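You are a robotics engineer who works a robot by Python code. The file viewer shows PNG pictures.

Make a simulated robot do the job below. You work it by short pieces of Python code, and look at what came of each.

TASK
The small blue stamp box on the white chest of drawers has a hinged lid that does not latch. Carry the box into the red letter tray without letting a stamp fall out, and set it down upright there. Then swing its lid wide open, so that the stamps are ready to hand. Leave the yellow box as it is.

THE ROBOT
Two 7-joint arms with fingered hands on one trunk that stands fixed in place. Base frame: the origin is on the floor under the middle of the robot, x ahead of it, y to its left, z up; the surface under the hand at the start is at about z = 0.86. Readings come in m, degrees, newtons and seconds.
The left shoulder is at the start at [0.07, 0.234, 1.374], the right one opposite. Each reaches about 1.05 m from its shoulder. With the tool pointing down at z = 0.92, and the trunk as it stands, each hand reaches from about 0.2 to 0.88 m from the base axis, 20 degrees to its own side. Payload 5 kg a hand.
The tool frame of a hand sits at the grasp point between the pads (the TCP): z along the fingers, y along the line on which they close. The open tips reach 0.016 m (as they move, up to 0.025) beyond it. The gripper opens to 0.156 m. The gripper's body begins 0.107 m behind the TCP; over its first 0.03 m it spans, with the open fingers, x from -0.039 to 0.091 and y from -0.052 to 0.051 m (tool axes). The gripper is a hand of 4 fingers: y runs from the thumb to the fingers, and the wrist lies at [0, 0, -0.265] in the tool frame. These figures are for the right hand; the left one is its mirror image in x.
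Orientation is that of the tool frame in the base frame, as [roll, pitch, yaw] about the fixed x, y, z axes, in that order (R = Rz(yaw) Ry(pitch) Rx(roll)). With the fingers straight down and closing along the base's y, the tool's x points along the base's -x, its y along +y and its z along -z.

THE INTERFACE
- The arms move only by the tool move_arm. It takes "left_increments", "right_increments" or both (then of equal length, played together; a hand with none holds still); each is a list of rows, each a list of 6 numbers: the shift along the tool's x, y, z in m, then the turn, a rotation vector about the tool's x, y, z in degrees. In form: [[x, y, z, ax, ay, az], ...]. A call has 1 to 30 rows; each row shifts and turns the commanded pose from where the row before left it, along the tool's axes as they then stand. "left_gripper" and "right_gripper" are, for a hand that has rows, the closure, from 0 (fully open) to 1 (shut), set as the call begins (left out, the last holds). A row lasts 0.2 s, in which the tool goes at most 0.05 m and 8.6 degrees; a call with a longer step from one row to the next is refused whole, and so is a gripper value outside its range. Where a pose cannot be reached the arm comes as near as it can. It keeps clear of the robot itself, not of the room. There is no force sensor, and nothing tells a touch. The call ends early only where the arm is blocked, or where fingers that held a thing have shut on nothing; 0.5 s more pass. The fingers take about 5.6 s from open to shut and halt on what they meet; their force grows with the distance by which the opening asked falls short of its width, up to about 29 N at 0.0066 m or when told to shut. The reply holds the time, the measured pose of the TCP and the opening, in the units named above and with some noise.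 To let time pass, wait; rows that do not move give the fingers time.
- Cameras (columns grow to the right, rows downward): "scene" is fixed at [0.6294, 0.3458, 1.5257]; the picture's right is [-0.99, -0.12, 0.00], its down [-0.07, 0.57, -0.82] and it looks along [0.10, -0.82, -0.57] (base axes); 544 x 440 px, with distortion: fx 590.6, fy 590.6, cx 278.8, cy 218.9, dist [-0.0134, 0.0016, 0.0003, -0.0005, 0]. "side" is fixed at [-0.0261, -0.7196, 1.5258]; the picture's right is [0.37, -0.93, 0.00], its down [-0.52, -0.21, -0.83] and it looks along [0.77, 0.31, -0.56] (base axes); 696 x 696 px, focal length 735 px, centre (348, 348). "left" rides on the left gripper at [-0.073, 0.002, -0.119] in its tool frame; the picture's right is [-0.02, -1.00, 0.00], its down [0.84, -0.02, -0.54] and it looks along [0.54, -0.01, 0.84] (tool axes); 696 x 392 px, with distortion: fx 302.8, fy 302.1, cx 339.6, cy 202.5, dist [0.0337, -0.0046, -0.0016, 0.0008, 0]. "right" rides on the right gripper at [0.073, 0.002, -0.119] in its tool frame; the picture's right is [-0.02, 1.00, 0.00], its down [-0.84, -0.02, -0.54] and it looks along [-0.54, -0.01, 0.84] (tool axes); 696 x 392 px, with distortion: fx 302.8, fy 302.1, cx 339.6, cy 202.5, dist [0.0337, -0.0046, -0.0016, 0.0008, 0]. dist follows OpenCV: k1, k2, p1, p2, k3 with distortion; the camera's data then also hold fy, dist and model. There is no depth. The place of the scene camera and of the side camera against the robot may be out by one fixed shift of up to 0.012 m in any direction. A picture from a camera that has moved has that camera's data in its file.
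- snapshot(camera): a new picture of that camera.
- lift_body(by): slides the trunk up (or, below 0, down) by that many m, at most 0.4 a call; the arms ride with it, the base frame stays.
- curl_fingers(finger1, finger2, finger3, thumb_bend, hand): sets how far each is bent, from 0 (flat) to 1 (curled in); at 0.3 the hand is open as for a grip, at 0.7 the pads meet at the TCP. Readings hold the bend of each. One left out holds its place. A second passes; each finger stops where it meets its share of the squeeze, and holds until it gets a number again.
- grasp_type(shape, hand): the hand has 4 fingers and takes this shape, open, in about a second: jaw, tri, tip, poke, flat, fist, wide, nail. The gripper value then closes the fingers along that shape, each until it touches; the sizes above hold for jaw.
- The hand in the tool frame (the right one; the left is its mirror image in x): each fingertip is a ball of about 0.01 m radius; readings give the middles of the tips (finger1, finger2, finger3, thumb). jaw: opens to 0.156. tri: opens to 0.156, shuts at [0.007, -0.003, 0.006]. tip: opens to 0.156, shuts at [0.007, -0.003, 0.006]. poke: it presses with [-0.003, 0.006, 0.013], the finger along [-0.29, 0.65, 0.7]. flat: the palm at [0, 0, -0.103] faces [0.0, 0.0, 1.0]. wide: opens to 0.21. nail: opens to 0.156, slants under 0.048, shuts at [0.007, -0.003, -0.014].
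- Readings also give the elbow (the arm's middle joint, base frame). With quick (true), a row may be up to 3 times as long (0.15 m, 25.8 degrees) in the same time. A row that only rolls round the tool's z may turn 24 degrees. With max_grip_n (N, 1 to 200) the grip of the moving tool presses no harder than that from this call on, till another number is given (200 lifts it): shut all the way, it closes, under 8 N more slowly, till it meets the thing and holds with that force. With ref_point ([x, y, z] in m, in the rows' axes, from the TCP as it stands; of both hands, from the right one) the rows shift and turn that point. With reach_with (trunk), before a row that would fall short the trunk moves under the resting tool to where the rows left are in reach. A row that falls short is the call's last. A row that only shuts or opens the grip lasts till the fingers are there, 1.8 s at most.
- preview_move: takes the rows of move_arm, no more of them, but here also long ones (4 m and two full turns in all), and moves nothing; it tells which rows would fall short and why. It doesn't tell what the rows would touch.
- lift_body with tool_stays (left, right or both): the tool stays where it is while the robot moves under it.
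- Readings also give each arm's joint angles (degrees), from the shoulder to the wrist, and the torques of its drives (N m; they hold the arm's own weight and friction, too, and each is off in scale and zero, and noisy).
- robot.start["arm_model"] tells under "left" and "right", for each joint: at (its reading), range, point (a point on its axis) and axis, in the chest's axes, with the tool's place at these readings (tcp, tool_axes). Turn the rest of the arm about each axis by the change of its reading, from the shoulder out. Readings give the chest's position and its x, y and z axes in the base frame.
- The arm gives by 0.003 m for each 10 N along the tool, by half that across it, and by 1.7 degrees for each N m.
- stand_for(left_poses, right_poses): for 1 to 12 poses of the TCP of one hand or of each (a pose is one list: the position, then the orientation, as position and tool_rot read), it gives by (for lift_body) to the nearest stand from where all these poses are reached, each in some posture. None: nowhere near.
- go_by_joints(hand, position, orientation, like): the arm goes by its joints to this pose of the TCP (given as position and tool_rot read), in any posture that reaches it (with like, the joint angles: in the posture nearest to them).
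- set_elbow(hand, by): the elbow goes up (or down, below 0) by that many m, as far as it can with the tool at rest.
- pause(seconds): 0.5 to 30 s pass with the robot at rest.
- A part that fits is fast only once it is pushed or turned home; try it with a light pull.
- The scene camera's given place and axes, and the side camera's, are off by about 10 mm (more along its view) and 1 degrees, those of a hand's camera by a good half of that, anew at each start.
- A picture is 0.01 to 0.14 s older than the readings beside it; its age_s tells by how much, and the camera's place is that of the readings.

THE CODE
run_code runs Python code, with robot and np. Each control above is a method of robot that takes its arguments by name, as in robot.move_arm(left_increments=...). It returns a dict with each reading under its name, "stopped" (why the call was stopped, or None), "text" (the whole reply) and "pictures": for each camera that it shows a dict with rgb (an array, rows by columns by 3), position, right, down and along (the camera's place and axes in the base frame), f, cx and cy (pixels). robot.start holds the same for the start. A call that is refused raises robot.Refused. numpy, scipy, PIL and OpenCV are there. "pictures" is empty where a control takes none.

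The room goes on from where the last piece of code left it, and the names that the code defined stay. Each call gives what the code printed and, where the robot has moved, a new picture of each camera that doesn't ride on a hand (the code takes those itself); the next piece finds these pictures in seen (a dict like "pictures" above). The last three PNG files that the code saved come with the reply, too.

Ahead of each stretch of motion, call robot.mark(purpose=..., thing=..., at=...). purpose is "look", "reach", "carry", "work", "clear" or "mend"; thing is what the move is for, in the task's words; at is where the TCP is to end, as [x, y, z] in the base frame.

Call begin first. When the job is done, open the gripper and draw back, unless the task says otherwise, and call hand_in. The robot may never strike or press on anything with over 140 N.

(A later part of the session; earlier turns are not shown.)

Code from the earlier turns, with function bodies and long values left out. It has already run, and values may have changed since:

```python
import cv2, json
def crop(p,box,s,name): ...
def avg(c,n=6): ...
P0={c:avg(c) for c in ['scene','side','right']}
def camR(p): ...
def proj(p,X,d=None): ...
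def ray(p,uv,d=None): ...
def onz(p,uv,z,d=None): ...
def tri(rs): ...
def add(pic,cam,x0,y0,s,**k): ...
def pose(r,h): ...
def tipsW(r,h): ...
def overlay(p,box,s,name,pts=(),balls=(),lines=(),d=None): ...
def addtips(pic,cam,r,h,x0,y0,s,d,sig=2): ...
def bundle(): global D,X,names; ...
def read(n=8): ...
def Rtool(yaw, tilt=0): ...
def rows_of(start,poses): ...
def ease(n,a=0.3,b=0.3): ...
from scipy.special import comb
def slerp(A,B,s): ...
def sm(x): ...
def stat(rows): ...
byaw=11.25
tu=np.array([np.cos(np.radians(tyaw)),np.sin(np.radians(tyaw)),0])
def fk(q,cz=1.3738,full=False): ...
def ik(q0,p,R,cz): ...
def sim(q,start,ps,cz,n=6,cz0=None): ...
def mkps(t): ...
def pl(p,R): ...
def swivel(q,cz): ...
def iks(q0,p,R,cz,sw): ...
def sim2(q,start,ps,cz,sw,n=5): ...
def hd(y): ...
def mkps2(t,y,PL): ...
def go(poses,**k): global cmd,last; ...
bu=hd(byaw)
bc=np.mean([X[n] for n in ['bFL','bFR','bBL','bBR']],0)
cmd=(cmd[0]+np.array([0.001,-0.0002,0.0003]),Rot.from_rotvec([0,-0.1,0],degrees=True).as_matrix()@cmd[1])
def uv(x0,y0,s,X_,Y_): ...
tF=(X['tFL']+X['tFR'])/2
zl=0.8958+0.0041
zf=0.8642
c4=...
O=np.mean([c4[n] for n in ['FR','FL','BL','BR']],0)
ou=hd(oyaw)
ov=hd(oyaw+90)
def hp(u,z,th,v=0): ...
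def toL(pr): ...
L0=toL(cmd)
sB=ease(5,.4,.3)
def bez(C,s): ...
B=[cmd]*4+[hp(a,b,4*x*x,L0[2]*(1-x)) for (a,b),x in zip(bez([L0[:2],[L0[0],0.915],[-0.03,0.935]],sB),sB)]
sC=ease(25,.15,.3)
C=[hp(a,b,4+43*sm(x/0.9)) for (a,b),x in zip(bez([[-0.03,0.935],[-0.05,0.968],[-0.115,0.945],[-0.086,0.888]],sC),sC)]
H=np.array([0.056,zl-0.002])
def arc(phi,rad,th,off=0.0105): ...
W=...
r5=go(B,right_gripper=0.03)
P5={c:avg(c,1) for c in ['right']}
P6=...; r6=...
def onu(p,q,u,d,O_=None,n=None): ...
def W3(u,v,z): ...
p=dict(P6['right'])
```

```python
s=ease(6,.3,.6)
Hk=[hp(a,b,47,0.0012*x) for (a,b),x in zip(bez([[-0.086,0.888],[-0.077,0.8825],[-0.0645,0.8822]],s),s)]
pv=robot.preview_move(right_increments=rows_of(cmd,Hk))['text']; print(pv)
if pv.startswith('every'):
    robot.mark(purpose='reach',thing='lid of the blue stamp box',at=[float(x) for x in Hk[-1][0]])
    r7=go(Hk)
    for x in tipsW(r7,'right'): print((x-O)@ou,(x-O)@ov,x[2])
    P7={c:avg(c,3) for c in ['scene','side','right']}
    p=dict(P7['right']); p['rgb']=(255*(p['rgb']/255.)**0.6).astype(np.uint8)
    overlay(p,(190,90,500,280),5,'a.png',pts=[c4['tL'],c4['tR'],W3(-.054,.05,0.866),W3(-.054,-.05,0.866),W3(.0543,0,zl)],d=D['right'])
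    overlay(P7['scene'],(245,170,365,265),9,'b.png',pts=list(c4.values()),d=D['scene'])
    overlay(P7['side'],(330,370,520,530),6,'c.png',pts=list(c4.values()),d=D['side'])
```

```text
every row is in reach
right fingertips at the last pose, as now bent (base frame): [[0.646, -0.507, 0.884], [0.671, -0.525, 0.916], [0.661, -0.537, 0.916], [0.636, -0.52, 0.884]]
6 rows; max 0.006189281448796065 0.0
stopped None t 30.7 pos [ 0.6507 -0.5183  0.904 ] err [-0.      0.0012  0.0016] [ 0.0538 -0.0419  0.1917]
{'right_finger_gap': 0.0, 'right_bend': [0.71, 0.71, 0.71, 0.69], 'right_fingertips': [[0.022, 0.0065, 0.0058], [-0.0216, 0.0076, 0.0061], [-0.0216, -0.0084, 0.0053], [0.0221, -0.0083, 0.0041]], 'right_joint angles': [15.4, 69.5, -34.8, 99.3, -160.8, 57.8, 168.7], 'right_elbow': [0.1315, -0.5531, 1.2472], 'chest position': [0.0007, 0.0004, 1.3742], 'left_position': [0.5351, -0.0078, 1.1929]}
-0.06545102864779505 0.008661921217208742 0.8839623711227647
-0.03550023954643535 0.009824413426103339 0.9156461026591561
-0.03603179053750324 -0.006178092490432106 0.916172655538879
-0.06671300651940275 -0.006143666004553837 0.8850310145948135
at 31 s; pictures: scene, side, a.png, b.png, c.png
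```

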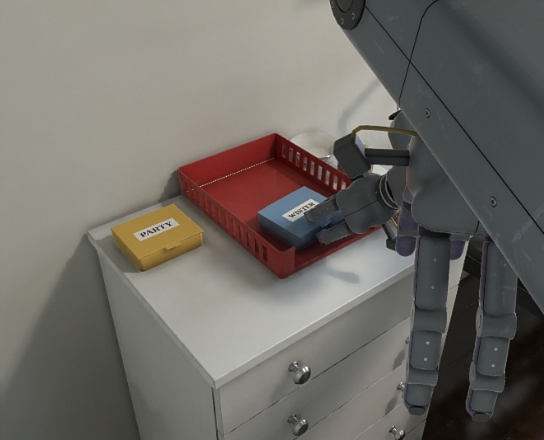

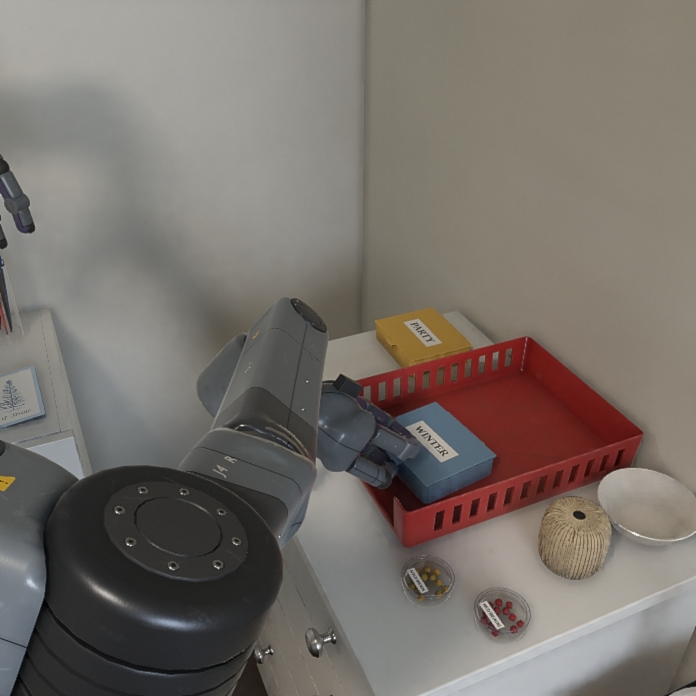

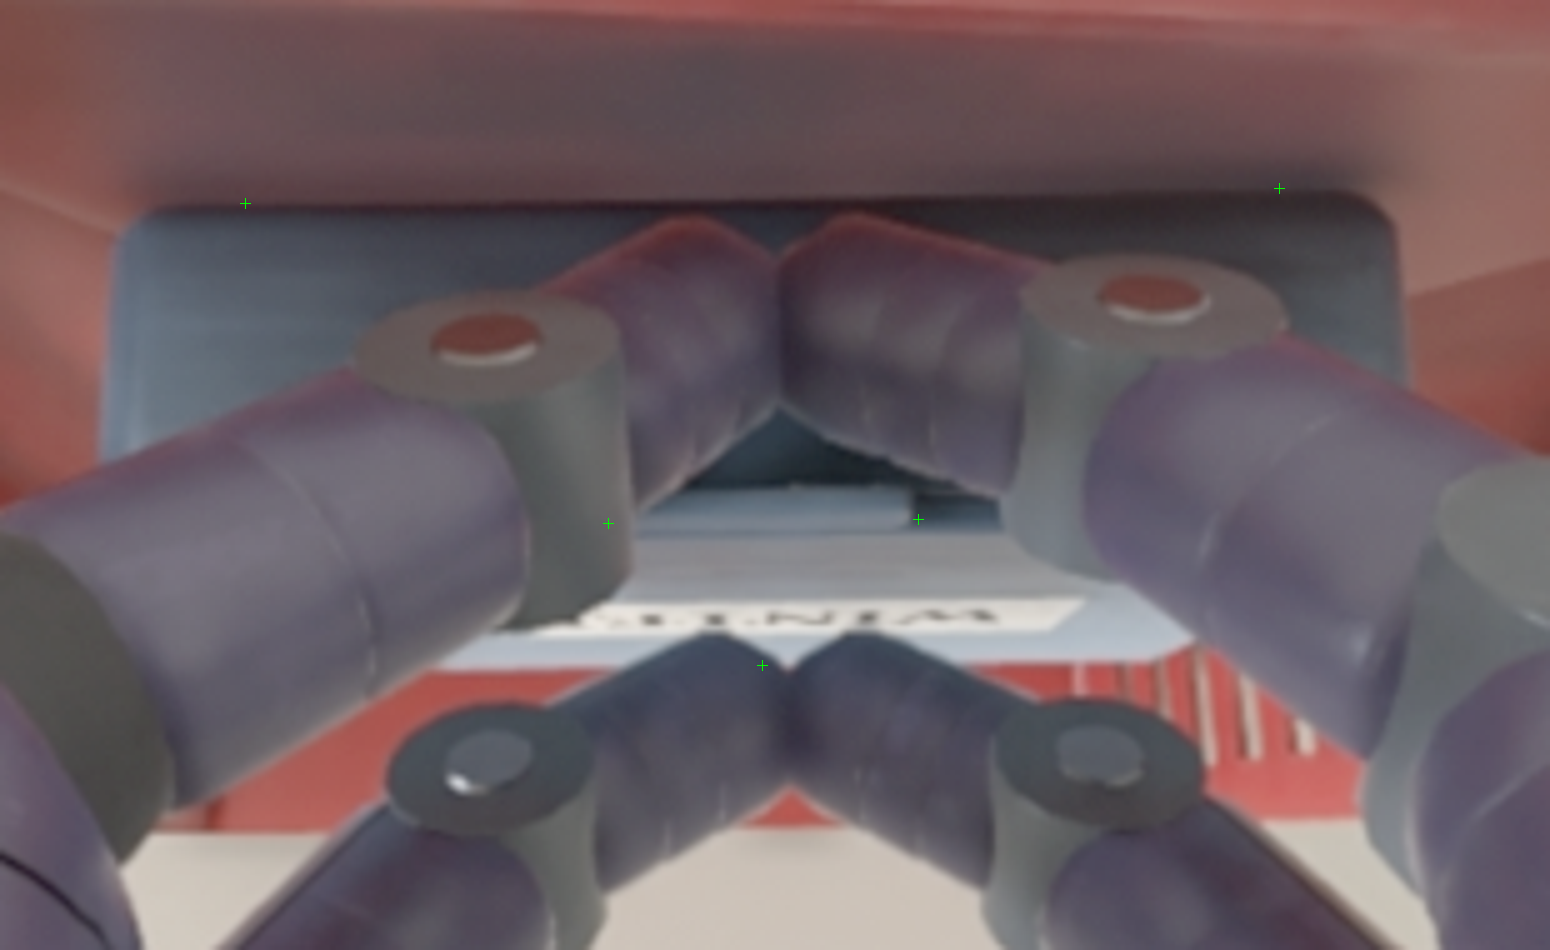

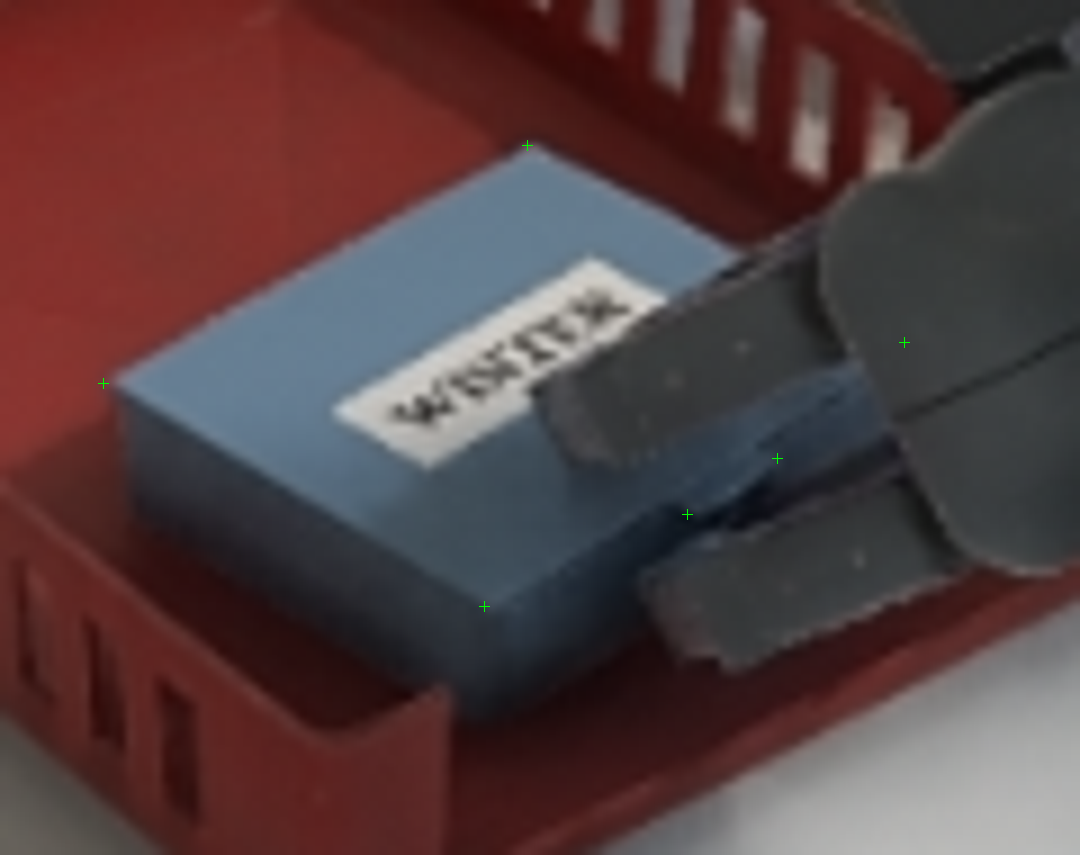

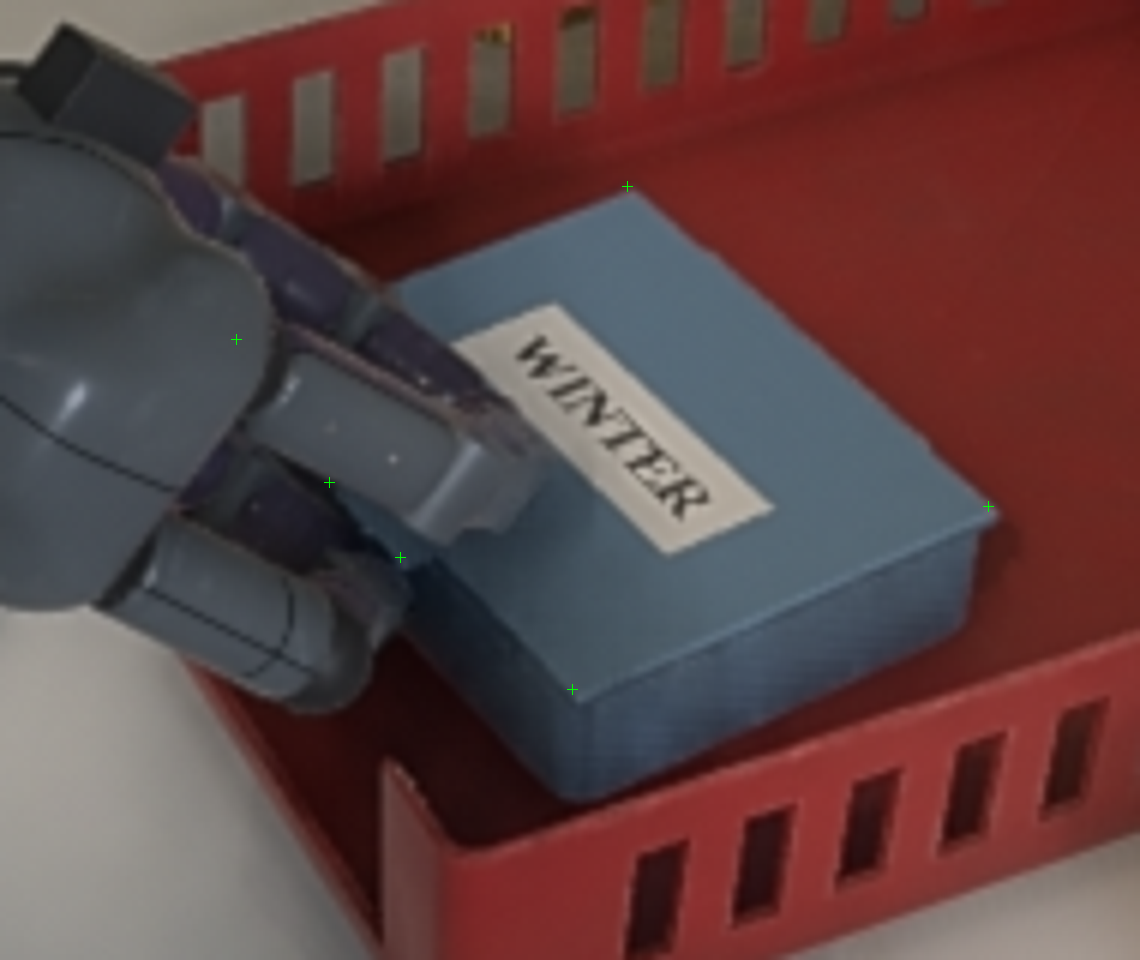

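```python
H=np.array([0.0575,0.8975])
from scipy.interpolate import PchipInterpolator as PC
radf=PC([-3,12,28,50,75,100,130],[.1223,.1220,.114,.104,.099,.097,.096])
thf=PC([-3,25,50,75,100,115,130],[47,47,42,31,20,16,14])
def arc(phi,off=0.0105):
    f=np.radians(phi); d=np.array([-np.cos(f),np.sin(f)]); n=np.array([np.sin(f),np.cos(f)])
    q=H+float(radf(phi))*d-off*n; return hp(q[0],q[1],float(thf(phi)),0.0012)
A1=[arc(-2.3+30.3*x) for x in ease(11,.4,.2)]
print([toL(a)[:2] for a in A1])
pv=robot.preview_move(right_increments=rows_of(cmd,A1+[arc(f) for f in range(35,125,8)]))['text']; print(pv)
if pv.startswith('every'):
    robot.mark(purpose='work',thing='lid of the blue stamp box',at=[float(x) for x in arc(105)[0]])
    r8=go(A1)
    for x in tipsW(r8,'right'): print((x-O)@ou,(x-O)@ov,x[2])
    P8={c:avg(c,2) for c in ['scene','side','right']}
    p=dict(P8['right']); p['rgb']=(255*(p['rgb']/255.)**0.6).astype(np.uint8)
    overlay(p,(0,0,696,392),2,'a.png',pts=[W3(-.0525,.05,0.866),W3(-.0525,-.05,0.866)],d=D['right'])
    overlay(P8['scene'],(245,150,385,265),8,'b.png',pts=list(c4.values()),d=D['scene'])
    overlay(P8['side'],(330,350,520,530),6,'c.png',pts=list(c4.values()),d=D['side'])
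```

```text
[array([-0.0644,  0.8828]), array([-0.0647,  0.8857]), array([-0.0651,  0.8912]), array([-0.0651,  0.8986]), array([-0.0647,  0.9066]), array([-0.0637,  0.9145]), array([-0.0612,  0.9221]), array([-0.0573,  0.929 ]), array([-0.0528,  0.9355]), array([-0.0491,  0.9404]), array([-0.0481,  0.9417])]
every row is in reach
right fingertips at the last pose, as now bent (base frame): [[0.776, -0.609, 0.985], [0.81, -0.635, 0.996], [0.801, -0.646, 0.996], [0.767, -0.621, 0.986]]
11 rows; max 0.008007647867366206 0.0587293246241263
stopped None t 33.3 pos [ 0.6634 -0.5288  0.9626] err [-0.0003  0.0009  0.0007] [-0.0146 -0.13    0.1916]
{'right_finger_gap': 0.0, 'right_bend': [0.71, 0.71, 0.7, 0.7], 'right_fingertips': [[0.022, 0.0065, 0.0058], [-0.0216, 0.0076, 0.0061], [-0.0216, -0.0084, 0.0053], [0.0223, -0.0098, 0.0063]], 'right_joint angles': [17.7, 73.2, -31.7, 101.2, -154.0, 60.1, 163.9], 'right_elbow': [0.1328, -0.5652, 1.2688], 'chest position': [0.0007, 0.0003, 1.3742], 'left_position': [0.5352, -0.0079, 1.1929]}
-0.048979510393626975 0.00818329150374493 0.9425623711227646
-0.019028721292267278 0.009345783712639524 0.9742461026591561
-0.019560272283335164 -0.006656722203895923 0.974772655538879
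-0.04876390519003774 -0.008115399806369047 0.9419825642809609
at 33 s; pictures: scene, side, a.png, b.png, c.png
```

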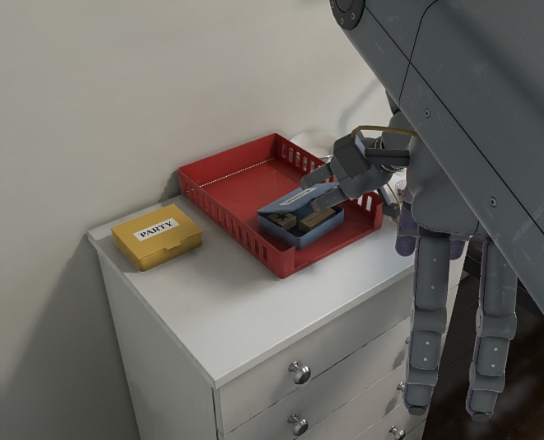

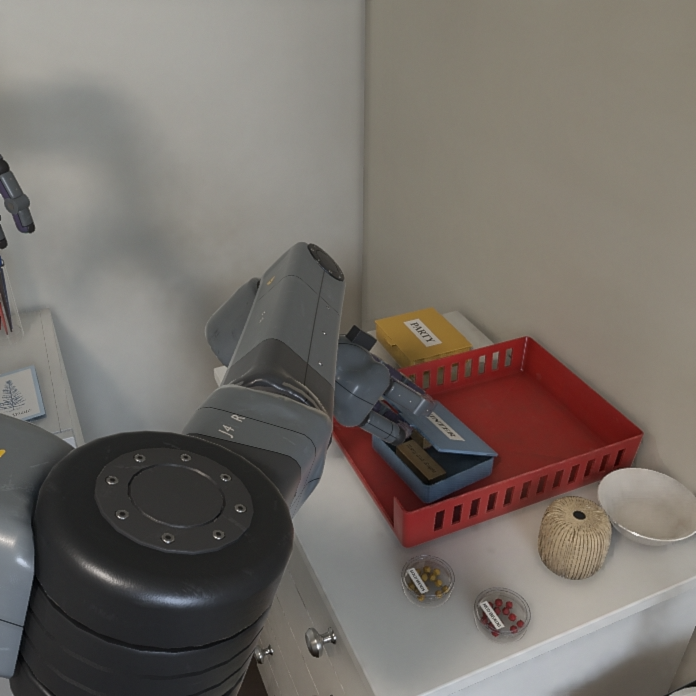

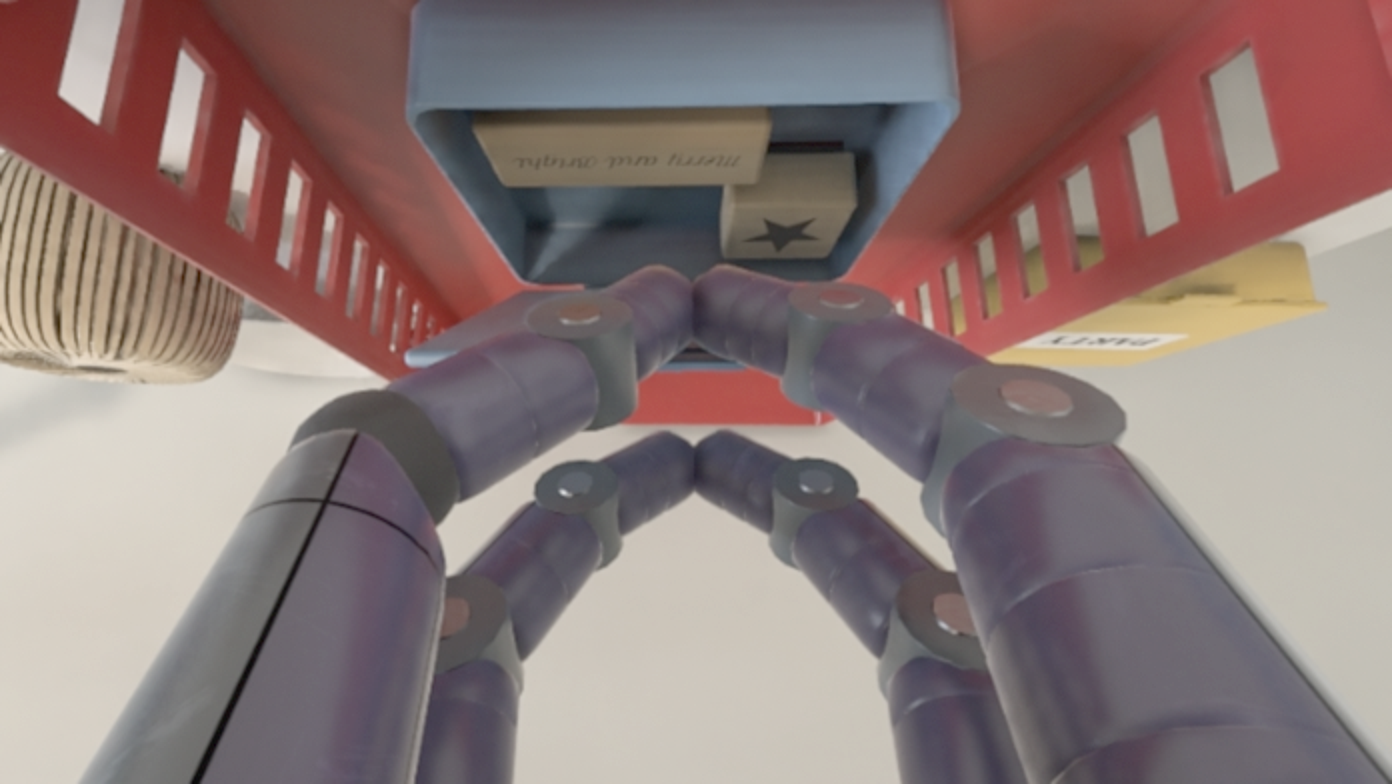

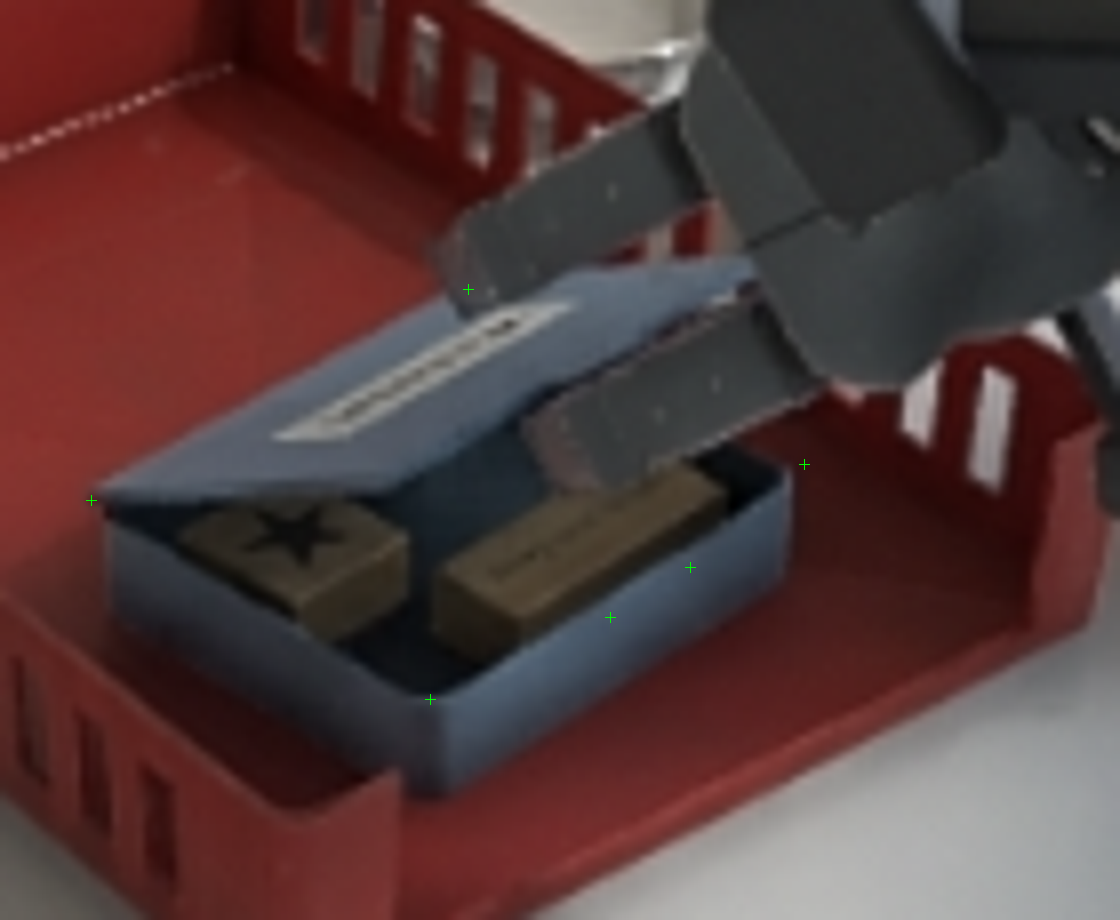

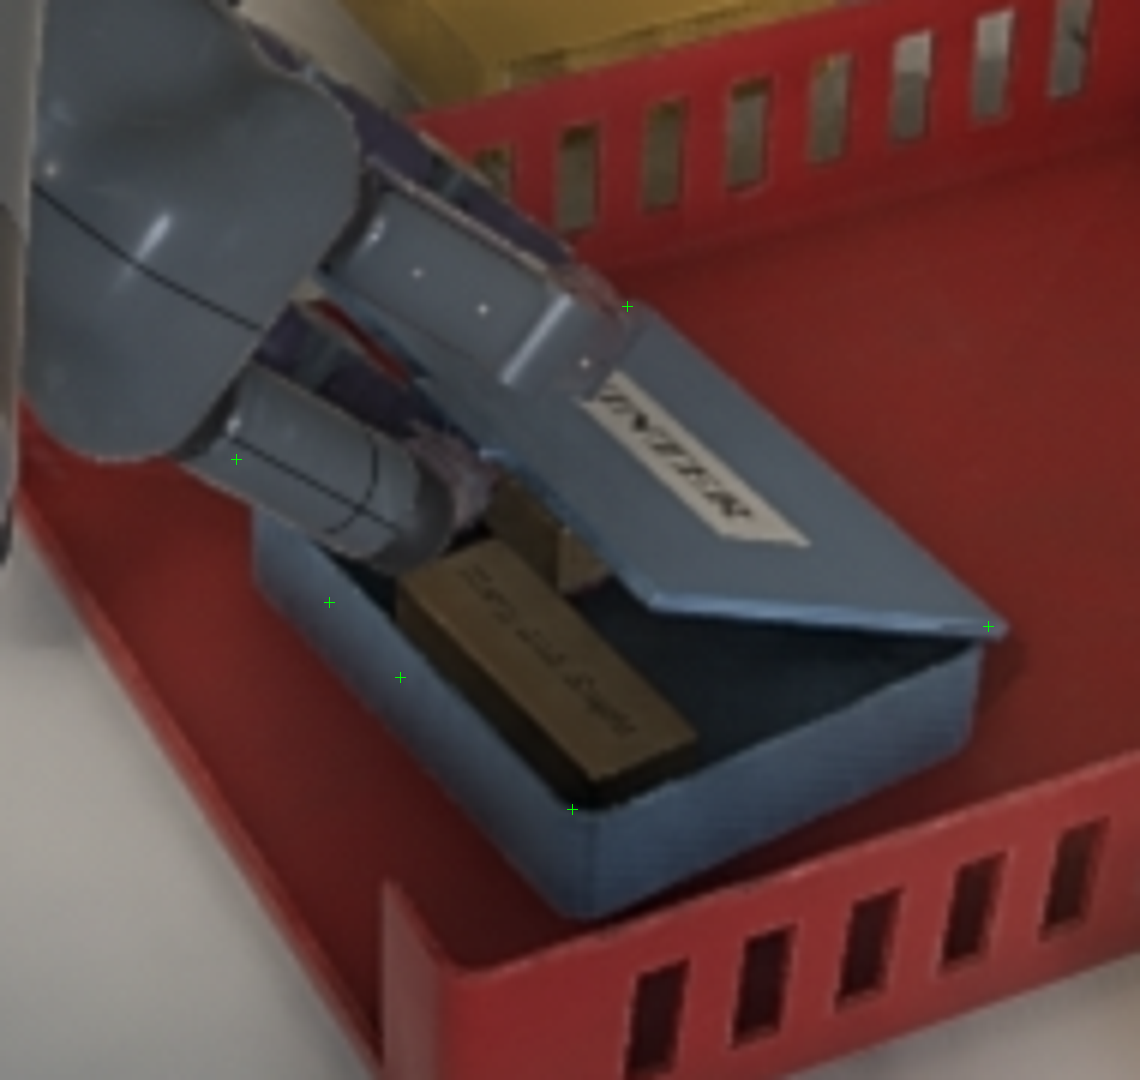

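```python
A2=[arc(28+72*x) for x in ease(17,.2,.35)]
r9=go(A2)
def lid(phi,H=H):
    f=np.radians(phi); d=np.array([-np.cos(f),np.sin(f)]); n=np.array([np.sin(f),np.cos(f)])
    out=[]
    for r_,v in [(.002,-.0645),(.1103,-.0645),(.1103,.0645),(.002,.0645)]:
        q=H+r_*d+0.001*n; out.append(W3(q[0],v,q[1]))
    return out
def look(phi):
    Q={c:avg(c,2) for c in ['scene','side','right']}
    p=dict(Q['right']); p['rgb']=(255*(p['rgb']/255.)**0.7).astype(np.uint8)
    overlay(p,(0,0,696,392),2,'a.png',pts=lid(phi),d=D['right'])
    overlay(Q['scene'],(210,100,385,265),6,'b.png',pts=lid(phi)+[c4['FL'],c4['FR']],d=D['scene'])
    overlay(Q['side'],(340,310,580,530),5,'c.png',pts=lid(phi)+[c4['FL'],c4['FR']],d=D['side'])
    return Q
P9=look(100)
```

```text
17 rows; max 0.010881930711167638 2.760171559530645
stopped None t 37.2 pos [ 0.7576 -0.6026  1.0079] err [-0.0008  0.0008 -0.0001] [-0.197  -0.1001 -0.0158]
{'right_finger_gap': 0.0, 'right_bend': [0.71, 0.71, 0.71, 0.7], 'right_fingertips': [[0.022, 0.0065, 0.0058], [-0.0221, 0.0066, 0.0054], [-0.0216, -0.0084, 0.0053], [0.0217, -0.0078, 0.0056]], 'right_joint angles': [49.4, 51.6, -29.8, 54.6, -133.6, 77.5, 116.8], 'right_elbow': [0.265, -0.5015, 1.2467], 'chest position': [0.0009, 0.0003, 1.3742], 'left_position': [0.5353, -0.0079, 1.1928]}
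at 37 s; pictures: scene, side, a.png, b.png, c.png
```

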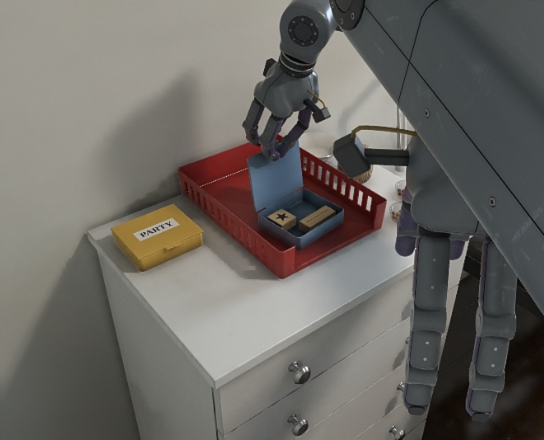

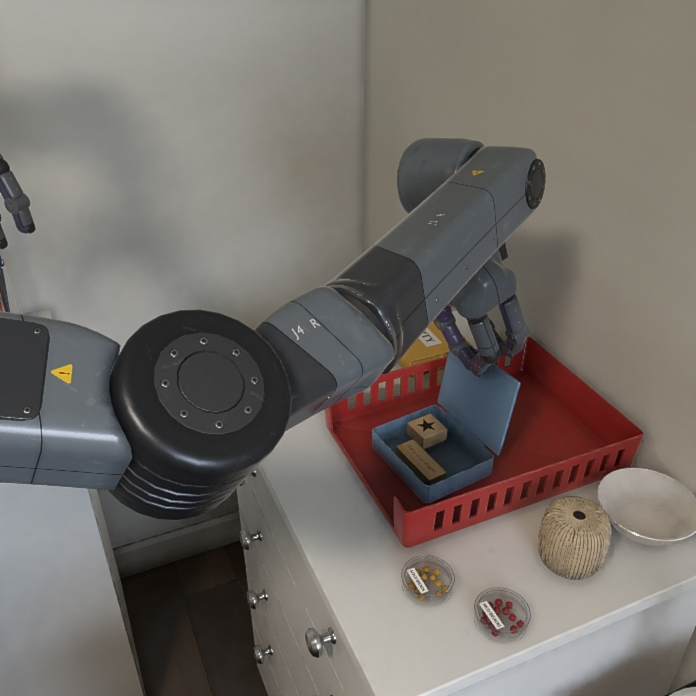

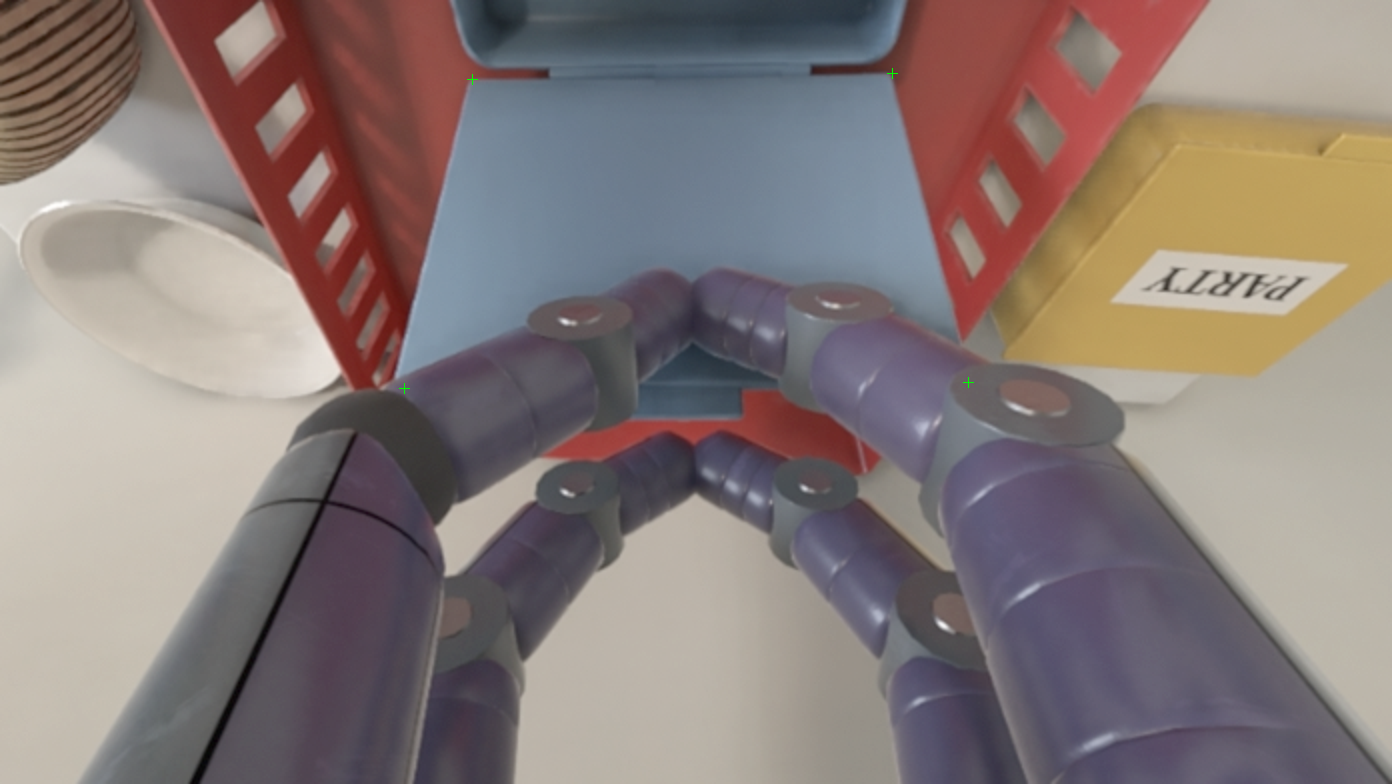

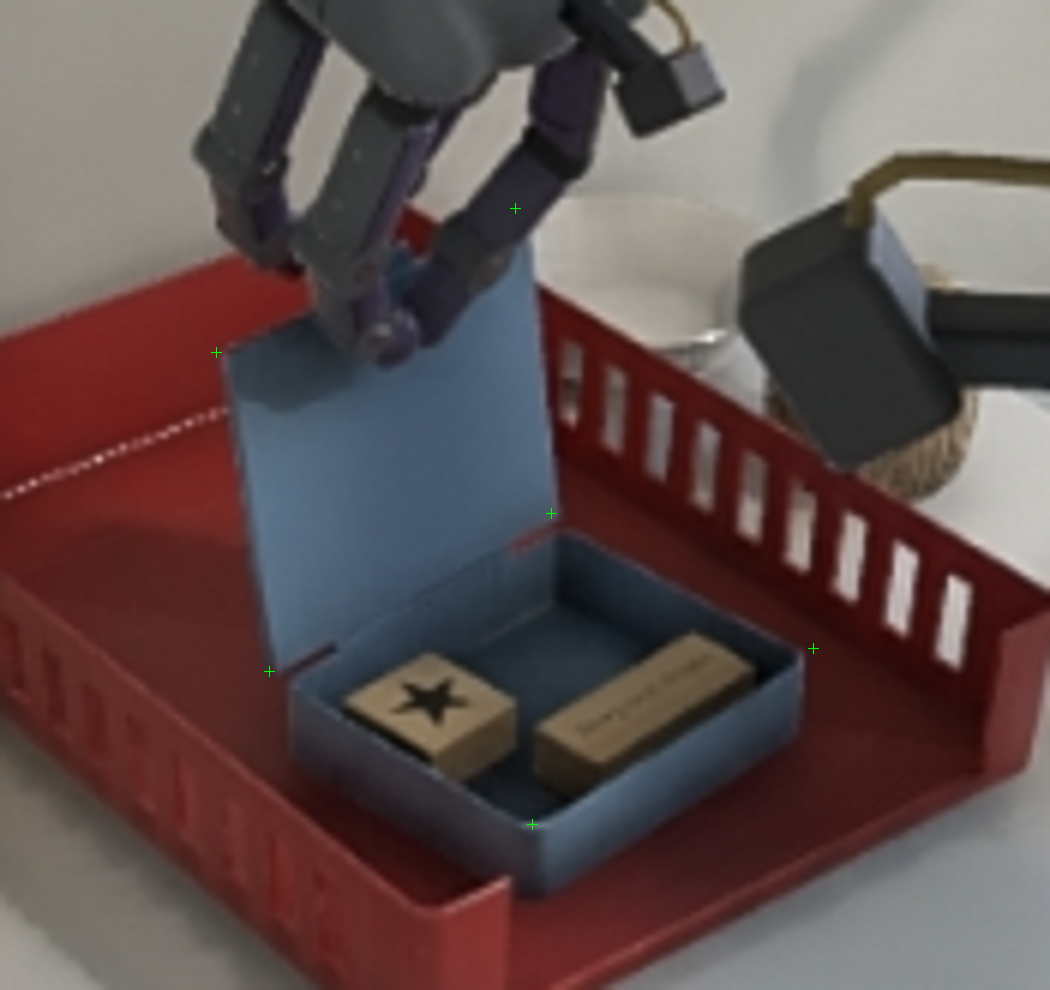

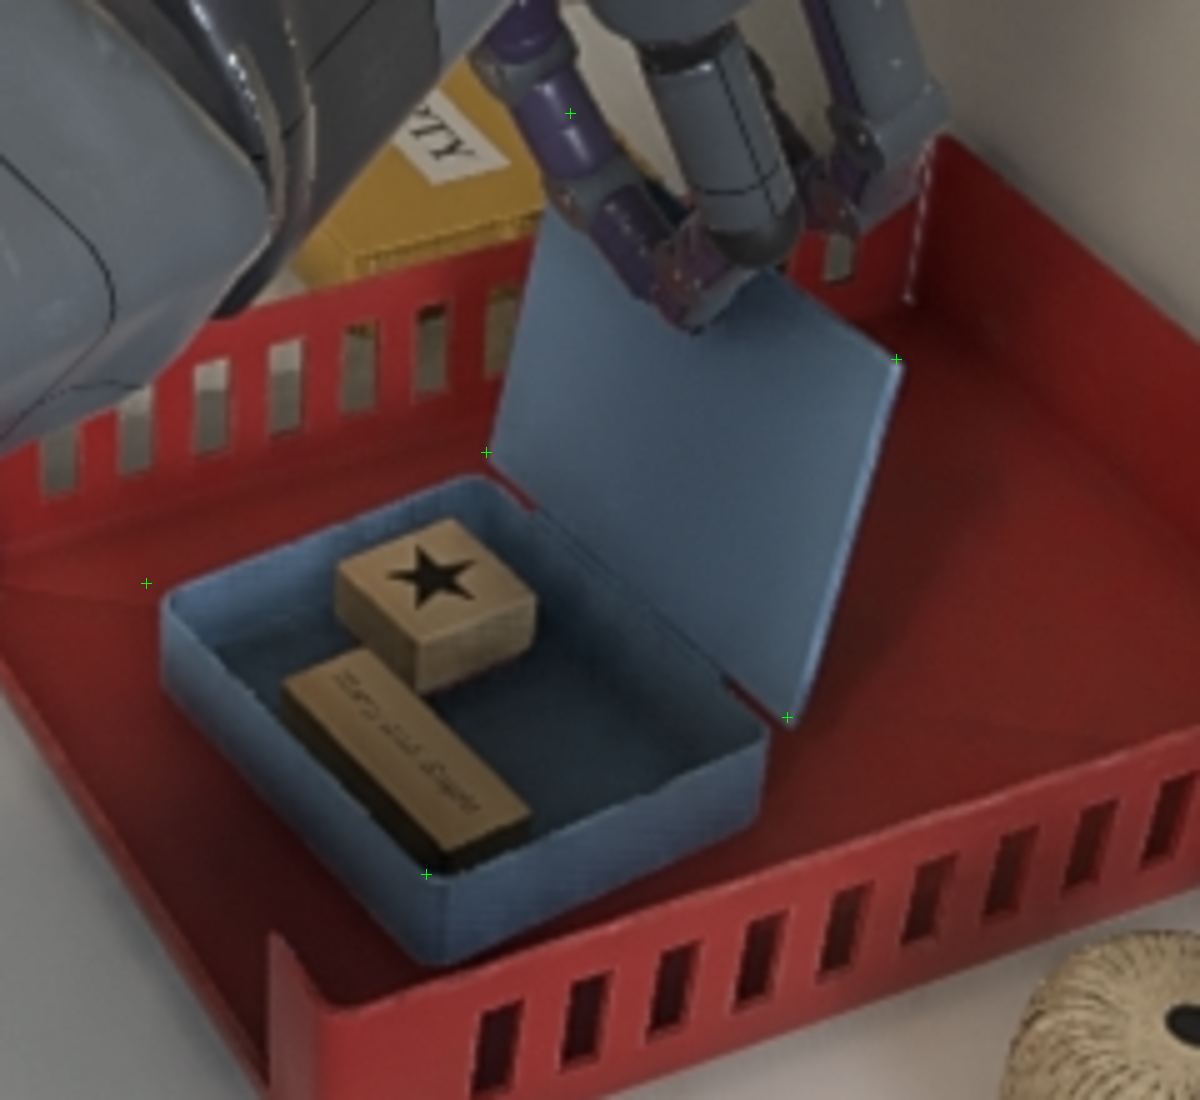

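```python
robot.mark(purpose='work',thing='lid of the blue stamp box',at=[float(x) for x in arc(109)[0]])
r10=go([arc(100+9*x) for x in ease(5,.3,.4)])
P10=look(109)
```

```text
5 rows; max 0.004643493560071127 0.7946313145789045
stopped None t 38.7 pos [ 0.7713 -0.6118  1.0053] err [0.0006 0.0012 0.0008] [-0.0471 -0.0604 -0.0815]
{'right_finger_gap': 0.0, 'right_bend': [0.71, 0.71, 0.71, 0.7], 'right_fingertips': [[0.0212, 0.0063, 0.0046], [-0.0221, 0.0066, 0.0054], [-0.0216, -0.0088, 0.0046], [0.0226, -0.0081, 0.0053]], 'right_joint angles': [55.0, 47.7, -30.3, 44.9, -135.0, 78.1, 111.8], 'right_elbow': [0.2917, -0.4831, 1.2548], 'chest position': [0.0007, 0.0003, 1.3742], 'left_position': [0.5352, -0.0079, 1.1929]}
at 39 s; pictures: scene, side, a.png, b.png, c.png
```

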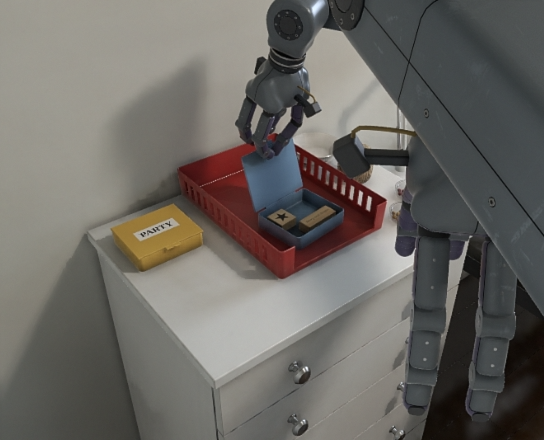

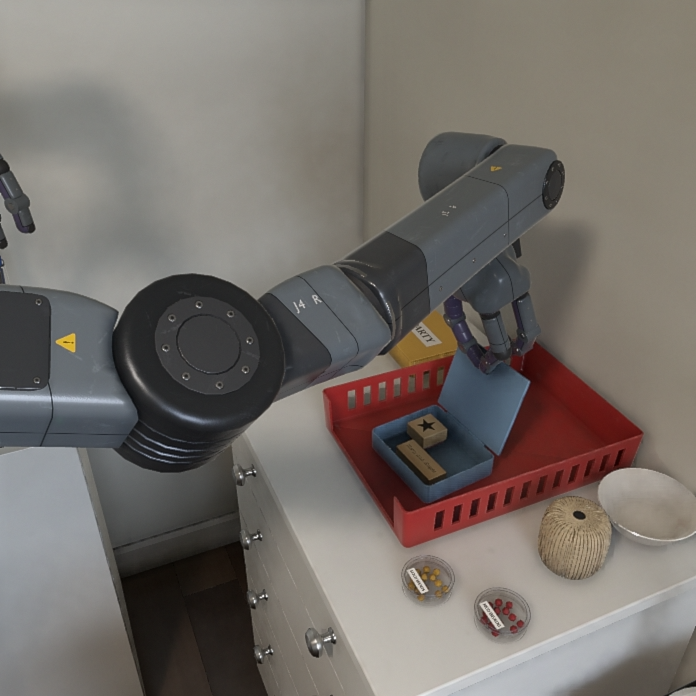

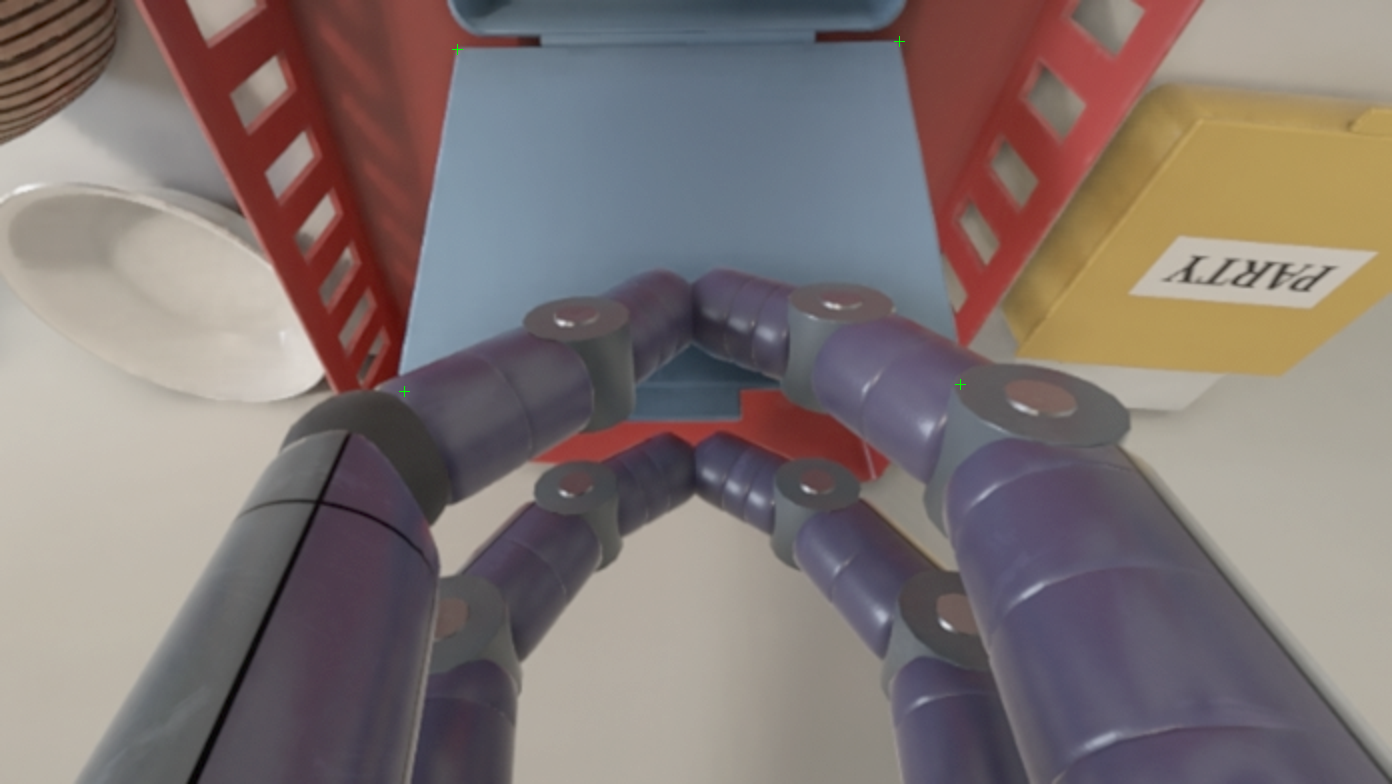

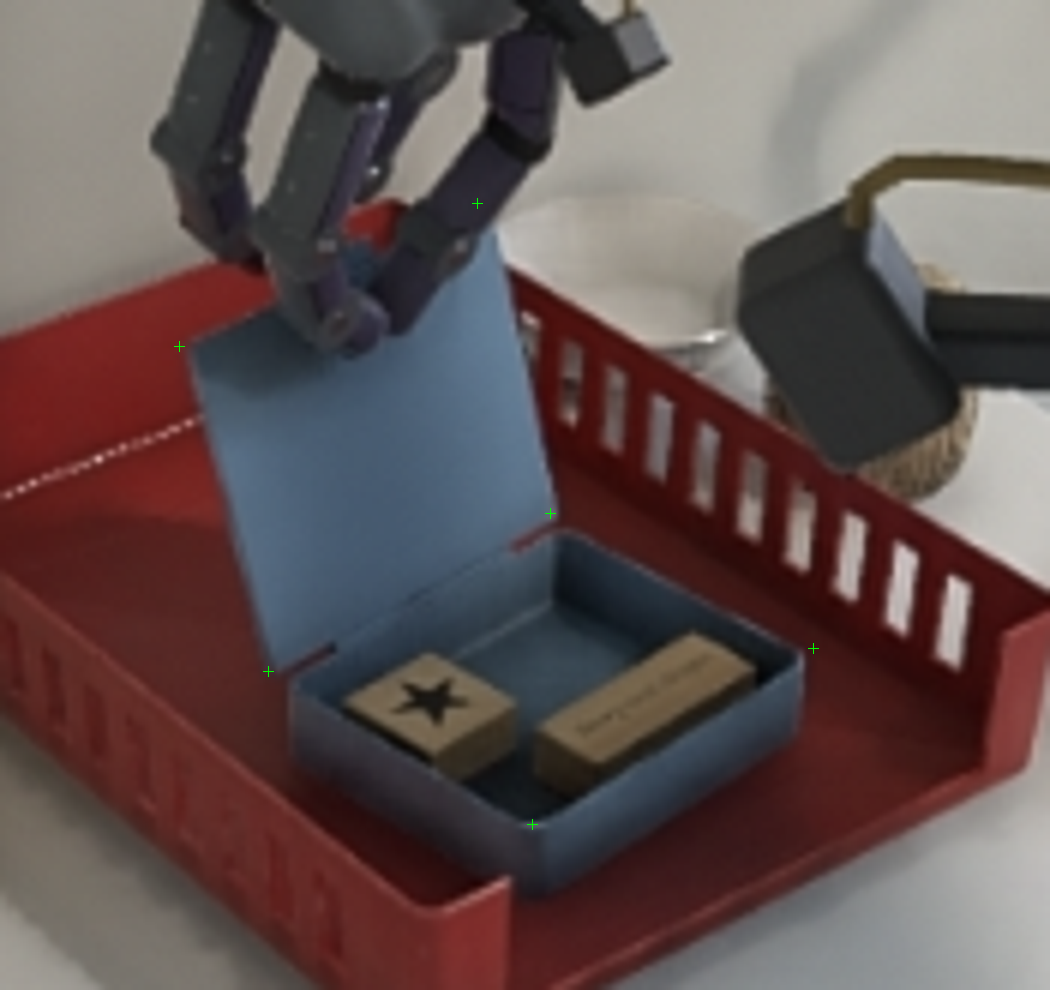

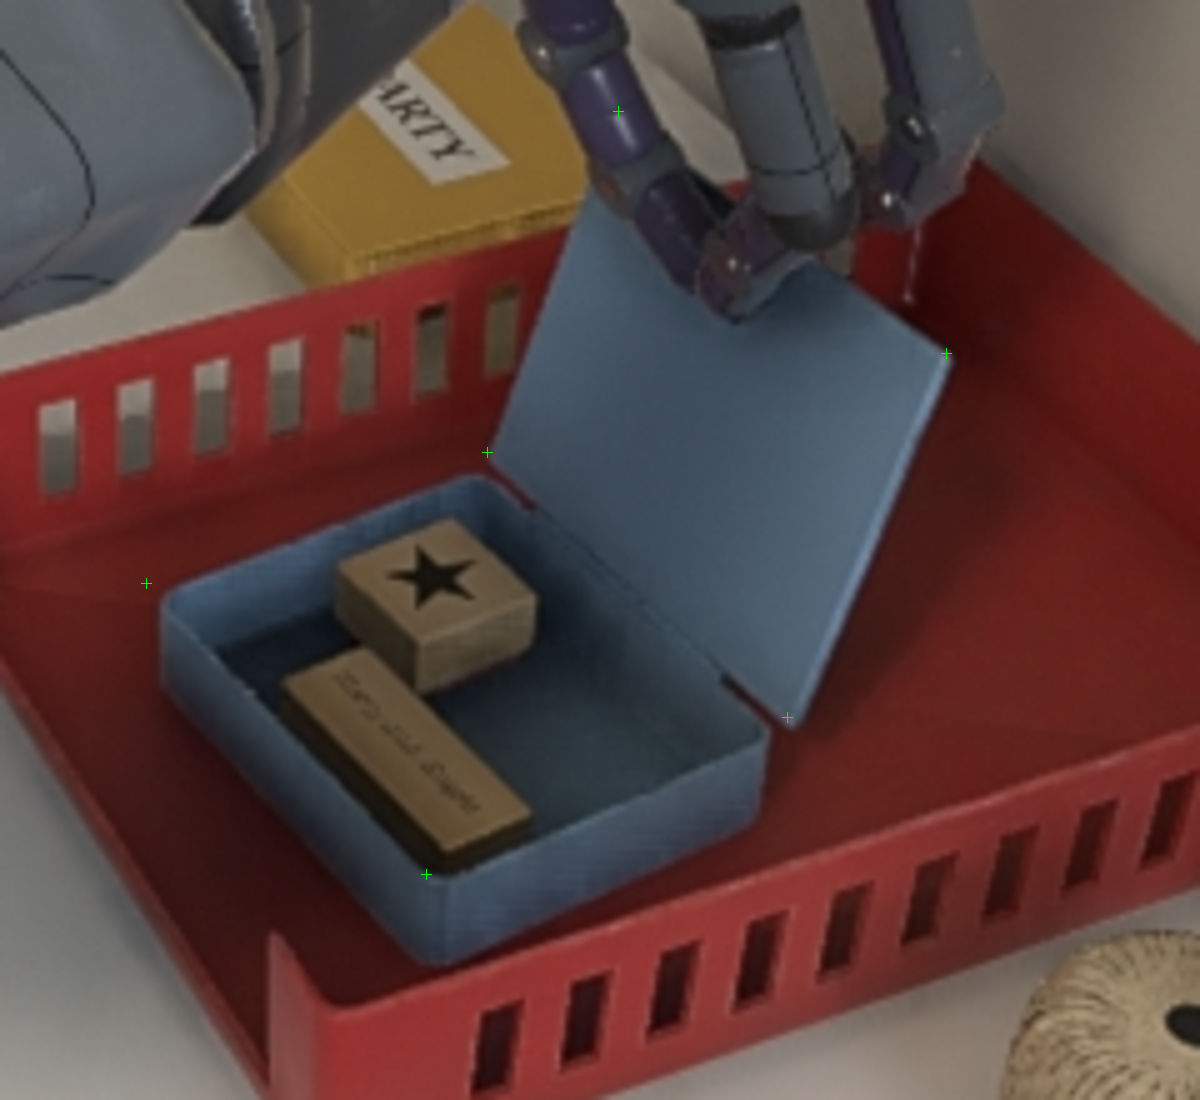

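```python
robot.mark(purpose='work',thing='lid of the blue stamp box',at=[float(x) for x in arc(116)[0]])
r11=go([arc(109+7*x) for x in ease(4,.3,.4)])
P11=look(116)
def shift(a,b,box):
    f=lambda p:cv2.cvtColor(p['rgb'][box[1]:box[3],box[0]:box[2]],cv2.COLOR_RGB2GRAY).astype(np.float32)
    M=np.eye(2,3,dtype=np.float32); cc,M=cv2.findTransformECC(f(a),f(b),M,cv2.MOTION_TRANSLATION); return M[:,2],cc
print(shift(P10['side'],P11['side'],(385,412,455,490)),shift(P10['scene'],P11['scene'],(264,204,346,250)))
```

```text
4 rows; max 0.004450161740677037 0.5784412668181589
stopped None t 39.9 pos [ 0.7818 -0.6189  1.0014] err [0.0019 0.0012 0.001 ] [ 0.0291 -0.1192  0.0459]
{'right_finger_gap': 0.0005, 'right_bend': [0.71, 0.71, 0.7, 0.69], 'right_fingertips': [[0.0219, 0.0062, 0.0056], [-0.0223, 0.0072, 0.0061], [-0.0221, -0.0092, 0.0061], [0.022, -0.0094, 0.006]], 'right_joint angles': [59.7, 44.4, -30.7, 36.3, -136.6, 77.3, 108.0], 'right_elbow': [0.3114, -0.4661, 1.2646], 'chest position': [0.0007, 0.0003, 1.3742], 'left_position': [0.5352, -0.0079, 1.1929]}
(array([0.0276, 0.0187], dtype=float32), 0.9489800162827029) (array([ 0.0629, -0.0687], dtype=float32), 0.9620891729936627)
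at 40 s; pictures: scene, side, a.png, b.png, c.png
```

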